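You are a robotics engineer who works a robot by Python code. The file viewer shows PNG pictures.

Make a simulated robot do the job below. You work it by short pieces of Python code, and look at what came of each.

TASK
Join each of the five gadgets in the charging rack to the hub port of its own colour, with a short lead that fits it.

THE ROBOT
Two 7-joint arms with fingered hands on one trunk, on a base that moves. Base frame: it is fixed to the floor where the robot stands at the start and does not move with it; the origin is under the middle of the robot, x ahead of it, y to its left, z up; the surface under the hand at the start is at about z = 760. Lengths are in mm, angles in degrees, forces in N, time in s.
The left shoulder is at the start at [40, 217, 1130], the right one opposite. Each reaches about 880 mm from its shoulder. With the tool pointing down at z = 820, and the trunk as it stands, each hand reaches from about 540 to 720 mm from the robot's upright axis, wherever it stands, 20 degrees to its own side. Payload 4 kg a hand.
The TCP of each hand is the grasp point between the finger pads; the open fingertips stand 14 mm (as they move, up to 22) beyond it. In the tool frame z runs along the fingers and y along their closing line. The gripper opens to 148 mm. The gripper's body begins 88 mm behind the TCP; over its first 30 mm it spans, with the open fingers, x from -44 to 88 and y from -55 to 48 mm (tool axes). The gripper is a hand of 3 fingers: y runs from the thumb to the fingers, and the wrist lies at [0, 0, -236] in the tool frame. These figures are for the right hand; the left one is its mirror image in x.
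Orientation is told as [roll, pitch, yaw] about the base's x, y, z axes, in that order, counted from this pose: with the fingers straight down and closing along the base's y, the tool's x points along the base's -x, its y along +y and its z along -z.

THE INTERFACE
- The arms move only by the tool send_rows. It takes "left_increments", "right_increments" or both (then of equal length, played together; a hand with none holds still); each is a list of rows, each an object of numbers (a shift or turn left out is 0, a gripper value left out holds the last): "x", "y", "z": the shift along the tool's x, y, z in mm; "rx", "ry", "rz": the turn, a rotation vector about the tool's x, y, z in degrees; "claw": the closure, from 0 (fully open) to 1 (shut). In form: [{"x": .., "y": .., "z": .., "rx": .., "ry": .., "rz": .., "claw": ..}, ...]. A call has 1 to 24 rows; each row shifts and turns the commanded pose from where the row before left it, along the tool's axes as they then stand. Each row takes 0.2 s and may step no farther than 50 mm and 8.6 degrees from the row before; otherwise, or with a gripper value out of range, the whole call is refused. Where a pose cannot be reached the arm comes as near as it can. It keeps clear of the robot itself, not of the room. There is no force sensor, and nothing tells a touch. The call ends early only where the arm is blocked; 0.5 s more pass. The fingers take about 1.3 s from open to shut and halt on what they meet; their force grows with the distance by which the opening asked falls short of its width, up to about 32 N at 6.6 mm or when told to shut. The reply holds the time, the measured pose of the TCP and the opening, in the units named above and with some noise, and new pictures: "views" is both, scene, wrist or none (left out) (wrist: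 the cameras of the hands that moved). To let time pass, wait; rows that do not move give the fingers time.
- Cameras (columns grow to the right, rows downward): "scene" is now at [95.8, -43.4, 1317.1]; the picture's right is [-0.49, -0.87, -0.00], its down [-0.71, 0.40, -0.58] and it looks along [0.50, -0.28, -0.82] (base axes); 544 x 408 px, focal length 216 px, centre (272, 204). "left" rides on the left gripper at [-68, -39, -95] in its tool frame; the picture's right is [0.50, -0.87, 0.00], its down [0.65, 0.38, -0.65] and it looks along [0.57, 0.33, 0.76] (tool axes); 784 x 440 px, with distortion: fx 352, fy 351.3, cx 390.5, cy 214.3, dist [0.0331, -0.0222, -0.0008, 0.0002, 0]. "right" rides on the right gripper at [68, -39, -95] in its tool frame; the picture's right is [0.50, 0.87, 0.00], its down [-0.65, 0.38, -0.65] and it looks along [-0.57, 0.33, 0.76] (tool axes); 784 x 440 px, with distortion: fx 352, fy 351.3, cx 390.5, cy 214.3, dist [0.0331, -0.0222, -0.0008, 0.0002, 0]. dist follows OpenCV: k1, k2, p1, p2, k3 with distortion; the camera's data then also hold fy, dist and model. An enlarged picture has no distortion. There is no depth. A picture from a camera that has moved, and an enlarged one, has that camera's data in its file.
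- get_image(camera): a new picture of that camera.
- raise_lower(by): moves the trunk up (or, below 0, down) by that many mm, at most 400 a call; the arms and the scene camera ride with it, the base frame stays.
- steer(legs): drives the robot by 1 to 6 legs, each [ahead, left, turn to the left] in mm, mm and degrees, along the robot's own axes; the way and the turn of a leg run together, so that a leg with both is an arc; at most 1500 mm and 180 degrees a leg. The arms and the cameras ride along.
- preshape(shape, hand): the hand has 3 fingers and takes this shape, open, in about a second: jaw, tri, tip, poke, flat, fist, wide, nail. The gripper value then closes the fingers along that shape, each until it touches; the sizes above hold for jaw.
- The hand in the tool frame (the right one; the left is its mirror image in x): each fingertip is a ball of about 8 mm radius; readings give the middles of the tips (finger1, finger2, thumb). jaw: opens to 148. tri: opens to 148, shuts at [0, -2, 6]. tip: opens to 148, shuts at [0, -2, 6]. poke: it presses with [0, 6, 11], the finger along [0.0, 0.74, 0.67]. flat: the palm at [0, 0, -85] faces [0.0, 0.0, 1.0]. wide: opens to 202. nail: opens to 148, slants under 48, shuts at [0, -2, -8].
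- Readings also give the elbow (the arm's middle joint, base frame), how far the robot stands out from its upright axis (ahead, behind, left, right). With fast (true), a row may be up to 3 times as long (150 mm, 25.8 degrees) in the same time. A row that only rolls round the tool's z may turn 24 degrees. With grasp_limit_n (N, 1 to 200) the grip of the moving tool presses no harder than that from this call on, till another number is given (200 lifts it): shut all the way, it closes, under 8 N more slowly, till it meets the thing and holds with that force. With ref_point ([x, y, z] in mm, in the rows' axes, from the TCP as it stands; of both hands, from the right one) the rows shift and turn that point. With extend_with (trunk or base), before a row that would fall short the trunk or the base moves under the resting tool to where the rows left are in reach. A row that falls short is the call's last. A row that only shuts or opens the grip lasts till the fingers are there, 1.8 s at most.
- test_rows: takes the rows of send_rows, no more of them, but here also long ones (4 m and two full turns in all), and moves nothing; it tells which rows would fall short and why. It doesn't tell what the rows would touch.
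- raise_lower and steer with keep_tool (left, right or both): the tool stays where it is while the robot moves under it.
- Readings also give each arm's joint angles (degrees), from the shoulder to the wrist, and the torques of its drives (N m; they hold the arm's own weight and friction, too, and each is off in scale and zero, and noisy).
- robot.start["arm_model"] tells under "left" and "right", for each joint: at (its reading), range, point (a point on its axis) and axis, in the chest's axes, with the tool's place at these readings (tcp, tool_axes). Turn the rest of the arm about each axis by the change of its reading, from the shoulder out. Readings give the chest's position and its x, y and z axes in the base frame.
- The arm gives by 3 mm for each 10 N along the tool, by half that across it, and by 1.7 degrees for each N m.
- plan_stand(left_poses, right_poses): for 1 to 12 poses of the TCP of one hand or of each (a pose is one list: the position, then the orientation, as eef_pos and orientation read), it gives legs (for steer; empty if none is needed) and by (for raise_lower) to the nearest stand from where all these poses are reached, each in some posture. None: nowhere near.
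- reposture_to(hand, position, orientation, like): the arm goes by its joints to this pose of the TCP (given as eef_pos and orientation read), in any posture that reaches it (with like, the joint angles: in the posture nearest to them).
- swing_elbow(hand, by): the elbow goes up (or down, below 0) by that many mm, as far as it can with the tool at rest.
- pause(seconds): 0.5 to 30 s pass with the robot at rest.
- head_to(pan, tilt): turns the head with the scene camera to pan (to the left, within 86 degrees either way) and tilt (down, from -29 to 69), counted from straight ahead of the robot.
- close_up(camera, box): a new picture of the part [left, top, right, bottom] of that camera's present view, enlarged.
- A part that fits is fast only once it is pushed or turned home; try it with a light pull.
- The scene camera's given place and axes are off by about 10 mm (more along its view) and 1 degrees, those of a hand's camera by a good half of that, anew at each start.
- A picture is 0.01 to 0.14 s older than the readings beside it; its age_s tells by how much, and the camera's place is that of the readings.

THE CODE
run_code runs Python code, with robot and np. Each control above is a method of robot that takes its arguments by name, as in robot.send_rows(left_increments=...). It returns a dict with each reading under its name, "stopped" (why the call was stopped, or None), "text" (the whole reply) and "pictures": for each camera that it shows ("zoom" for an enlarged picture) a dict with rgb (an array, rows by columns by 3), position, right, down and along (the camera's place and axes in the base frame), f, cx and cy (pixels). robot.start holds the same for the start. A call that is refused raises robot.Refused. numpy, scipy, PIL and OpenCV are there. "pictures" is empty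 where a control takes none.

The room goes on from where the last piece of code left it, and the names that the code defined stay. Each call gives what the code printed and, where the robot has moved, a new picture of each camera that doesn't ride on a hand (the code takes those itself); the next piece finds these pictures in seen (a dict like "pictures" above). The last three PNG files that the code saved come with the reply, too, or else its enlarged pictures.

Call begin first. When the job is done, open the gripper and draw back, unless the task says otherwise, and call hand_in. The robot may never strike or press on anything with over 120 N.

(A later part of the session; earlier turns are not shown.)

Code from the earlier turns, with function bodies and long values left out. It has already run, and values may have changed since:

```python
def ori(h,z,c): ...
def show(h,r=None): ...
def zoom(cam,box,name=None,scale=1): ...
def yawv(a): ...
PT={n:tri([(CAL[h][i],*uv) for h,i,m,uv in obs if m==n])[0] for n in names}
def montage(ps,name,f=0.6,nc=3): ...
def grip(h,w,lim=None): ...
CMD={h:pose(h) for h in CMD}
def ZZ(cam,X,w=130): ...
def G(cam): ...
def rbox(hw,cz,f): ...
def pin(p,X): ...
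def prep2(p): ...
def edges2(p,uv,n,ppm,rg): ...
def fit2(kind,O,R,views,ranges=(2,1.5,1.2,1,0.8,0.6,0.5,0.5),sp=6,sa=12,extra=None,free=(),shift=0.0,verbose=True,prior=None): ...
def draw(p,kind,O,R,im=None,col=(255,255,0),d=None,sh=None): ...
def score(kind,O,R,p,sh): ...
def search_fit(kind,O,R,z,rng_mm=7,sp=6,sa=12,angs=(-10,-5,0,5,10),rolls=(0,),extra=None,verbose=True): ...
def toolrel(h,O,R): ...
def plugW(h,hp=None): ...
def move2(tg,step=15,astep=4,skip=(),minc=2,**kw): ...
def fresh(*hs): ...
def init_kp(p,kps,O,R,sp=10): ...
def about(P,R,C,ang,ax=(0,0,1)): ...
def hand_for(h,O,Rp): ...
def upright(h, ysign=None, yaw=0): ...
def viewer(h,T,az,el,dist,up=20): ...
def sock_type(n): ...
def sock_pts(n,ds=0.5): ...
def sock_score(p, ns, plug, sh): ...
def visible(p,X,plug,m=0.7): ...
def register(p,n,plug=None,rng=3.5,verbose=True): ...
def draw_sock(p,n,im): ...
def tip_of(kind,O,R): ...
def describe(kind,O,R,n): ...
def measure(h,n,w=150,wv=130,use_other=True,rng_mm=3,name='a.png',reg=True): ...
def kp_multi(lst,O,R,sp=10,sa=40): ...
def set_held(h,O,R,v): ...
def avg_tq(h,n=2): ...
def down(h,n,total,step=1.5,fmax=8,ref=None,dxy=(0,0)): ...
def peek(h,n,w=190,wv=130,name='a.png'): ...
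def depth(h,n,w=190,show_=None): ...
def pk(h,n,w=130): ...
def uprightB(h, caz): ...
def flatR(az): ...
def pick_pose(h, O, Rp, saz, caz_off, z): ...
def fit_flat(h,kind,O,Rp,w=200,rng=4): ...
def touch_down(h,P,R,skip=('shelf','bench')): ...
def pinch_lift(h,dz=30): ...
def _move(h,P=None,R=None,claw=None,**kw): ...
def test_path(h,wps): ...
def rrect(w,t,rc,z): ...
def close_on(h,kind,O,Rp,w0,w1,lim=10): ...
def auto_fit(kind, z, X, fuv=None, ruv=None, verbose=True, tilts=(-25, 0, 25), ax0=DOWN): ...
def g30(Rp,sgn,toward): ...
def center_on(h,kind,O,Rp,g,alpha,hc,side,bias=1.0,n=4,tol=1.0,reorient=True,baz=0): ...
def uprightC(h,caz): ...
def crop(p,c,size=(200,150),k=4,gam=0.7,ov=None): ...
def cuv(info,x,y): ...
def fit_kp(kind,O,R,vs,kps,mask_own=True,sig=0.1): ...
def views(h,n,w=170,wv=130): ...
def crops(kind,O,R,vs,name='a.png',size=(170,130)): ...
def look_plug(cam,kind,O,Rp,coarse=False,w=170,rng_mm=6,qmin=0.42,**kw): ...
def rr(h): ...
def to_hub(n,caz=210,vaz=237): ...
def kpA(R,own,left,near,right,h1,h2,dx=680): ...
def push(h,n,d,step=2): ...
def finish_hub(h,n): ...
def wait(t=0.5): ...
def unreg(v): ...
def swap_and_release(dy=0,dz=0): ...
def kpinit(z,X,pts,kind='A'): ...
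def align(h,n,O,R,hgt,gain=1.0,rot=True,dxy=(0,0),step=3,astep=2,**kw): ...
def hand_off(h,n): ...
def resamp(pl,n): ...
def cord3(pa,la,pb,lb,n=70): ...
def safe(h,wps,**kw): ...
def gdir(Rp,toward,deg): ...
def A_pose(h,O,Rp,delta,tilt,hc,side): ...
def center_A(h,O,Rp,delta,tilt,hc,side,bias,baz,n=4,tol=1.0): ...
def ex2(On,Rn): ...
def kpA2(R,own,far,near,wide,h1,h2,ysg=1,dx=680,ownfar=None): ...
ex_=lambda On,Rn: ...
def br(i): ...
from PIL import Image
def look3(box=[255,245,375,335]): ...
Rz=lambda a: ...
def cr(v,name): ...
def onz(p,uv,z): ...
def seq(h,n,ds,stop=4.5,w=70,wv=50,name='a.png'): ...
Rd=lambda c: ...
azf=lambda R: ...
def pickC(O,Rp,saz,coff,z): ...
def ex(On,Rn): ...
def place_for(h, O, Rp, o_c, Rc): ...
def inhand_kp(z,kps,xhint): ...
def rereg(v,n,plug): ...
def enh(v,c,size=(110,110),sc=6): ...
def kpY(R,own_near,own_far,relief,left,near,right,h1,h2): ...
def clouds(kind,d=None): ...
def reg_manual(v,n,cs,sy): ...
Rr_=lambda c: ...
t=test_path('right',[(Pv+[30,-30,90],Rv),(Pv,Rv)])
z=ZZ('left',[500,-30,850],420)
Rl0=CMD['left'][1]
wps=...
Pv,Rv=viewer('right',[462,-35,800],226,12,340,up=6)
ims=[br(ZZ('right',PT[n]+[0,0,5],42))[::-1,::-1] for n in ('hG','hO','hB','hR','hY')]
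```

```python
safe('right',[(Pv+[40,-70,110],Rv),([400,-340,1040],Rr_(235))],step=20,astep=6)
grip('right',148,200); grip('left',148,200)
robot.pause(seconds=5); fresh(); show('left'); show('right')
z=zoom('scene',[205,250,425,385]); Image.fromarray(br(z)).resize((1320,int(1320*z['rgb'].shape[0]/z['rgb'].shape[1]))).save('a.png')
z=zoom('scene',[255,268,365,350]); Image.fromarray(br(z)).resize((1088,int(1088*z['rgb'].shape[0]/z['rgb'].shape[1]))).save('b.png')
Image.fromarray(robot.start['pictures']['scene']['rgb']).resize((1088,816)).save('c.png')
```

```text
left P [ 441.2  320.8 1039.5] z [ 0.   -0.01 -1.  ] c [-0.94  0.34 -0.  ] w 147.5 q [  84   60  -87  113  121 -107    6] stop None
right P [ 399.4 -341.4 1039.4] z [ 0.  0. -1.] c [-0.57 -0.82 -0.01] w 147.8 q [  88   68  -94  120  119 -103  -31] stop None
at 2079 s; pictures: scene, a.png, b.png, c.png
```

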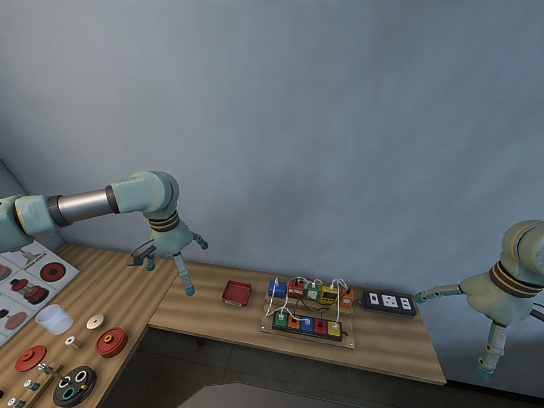

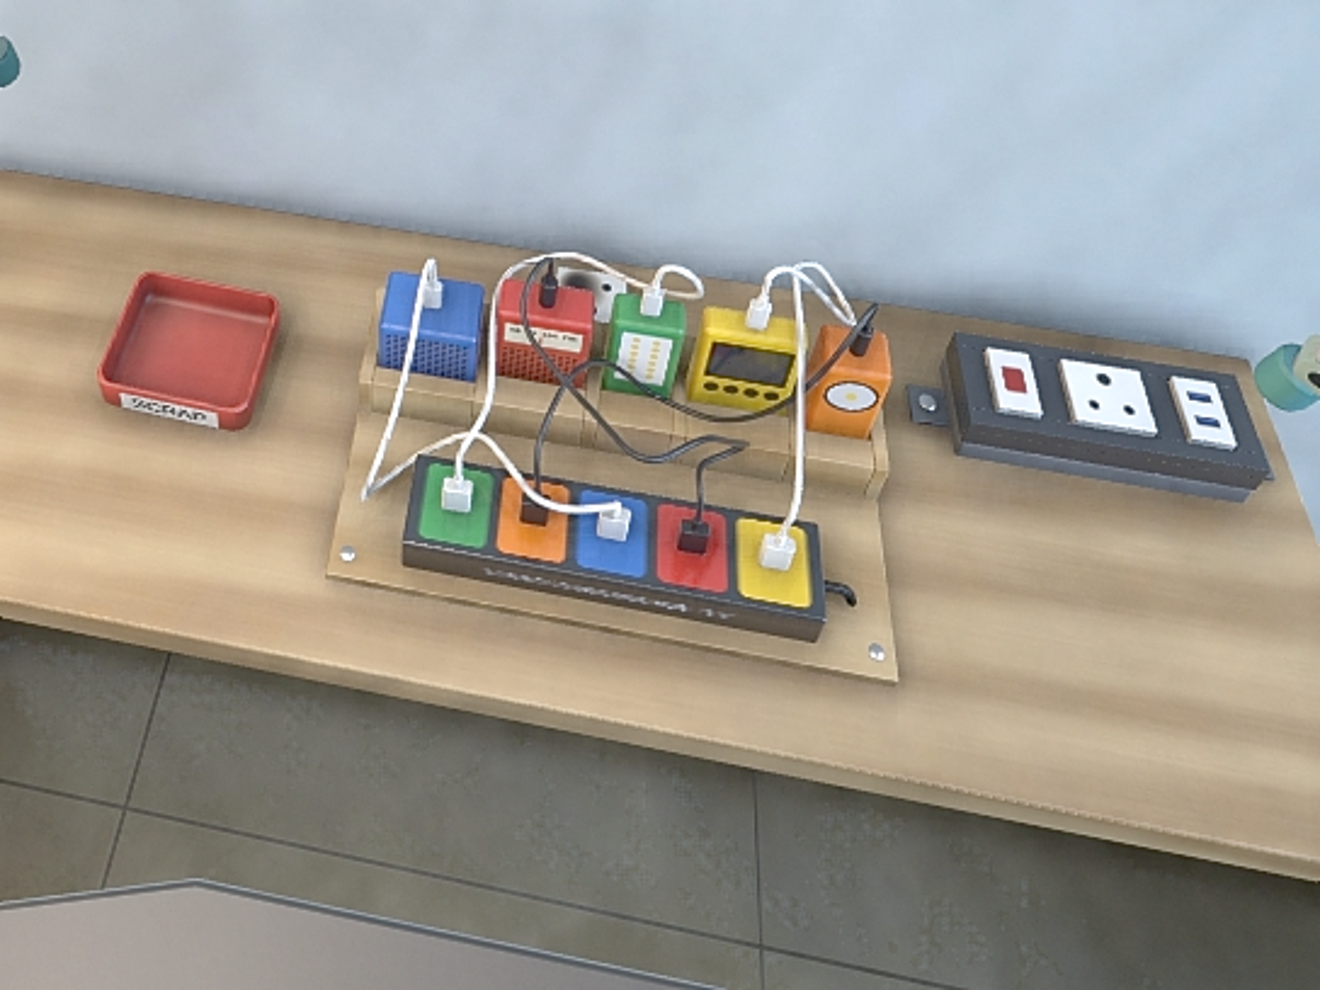

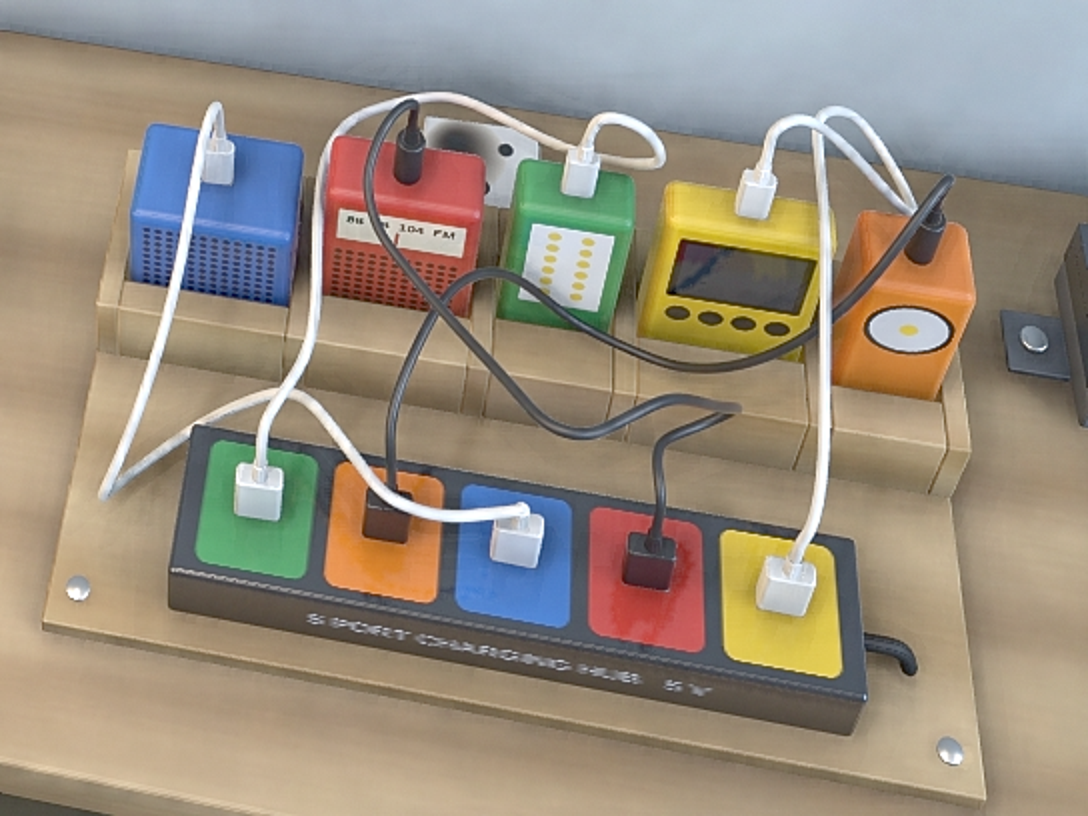

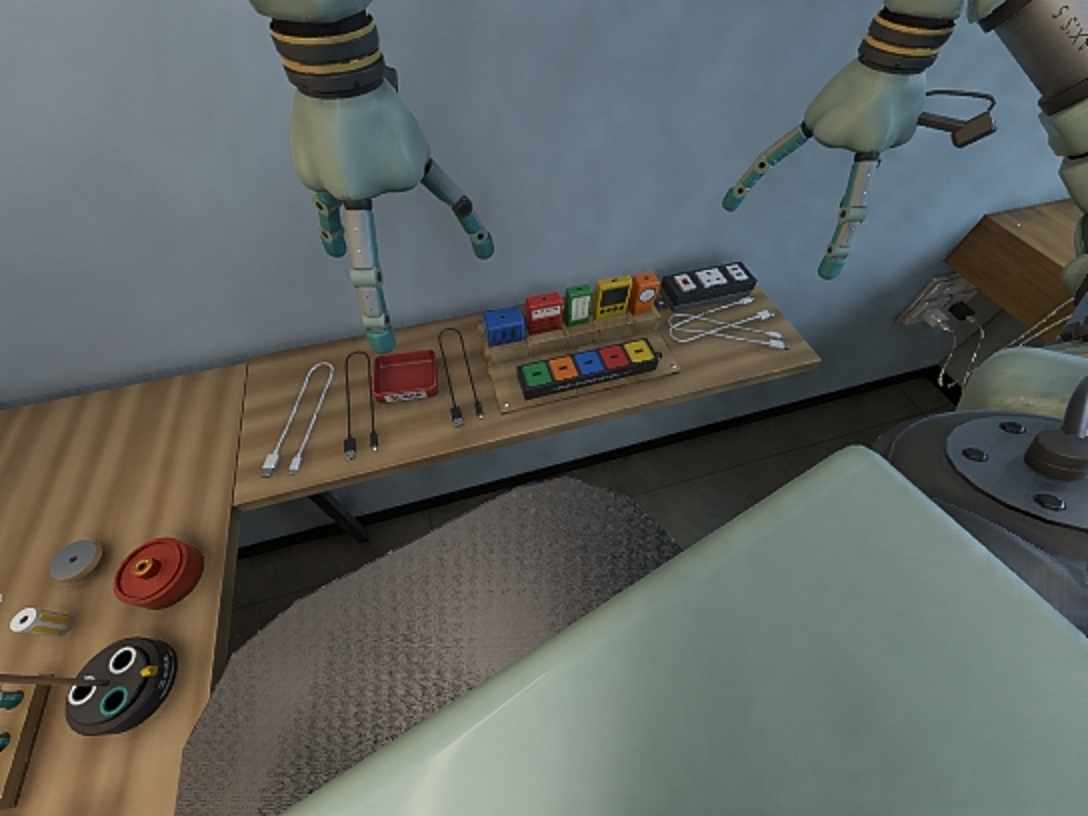

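Request:
hand_in()

```text
Handed in.
```

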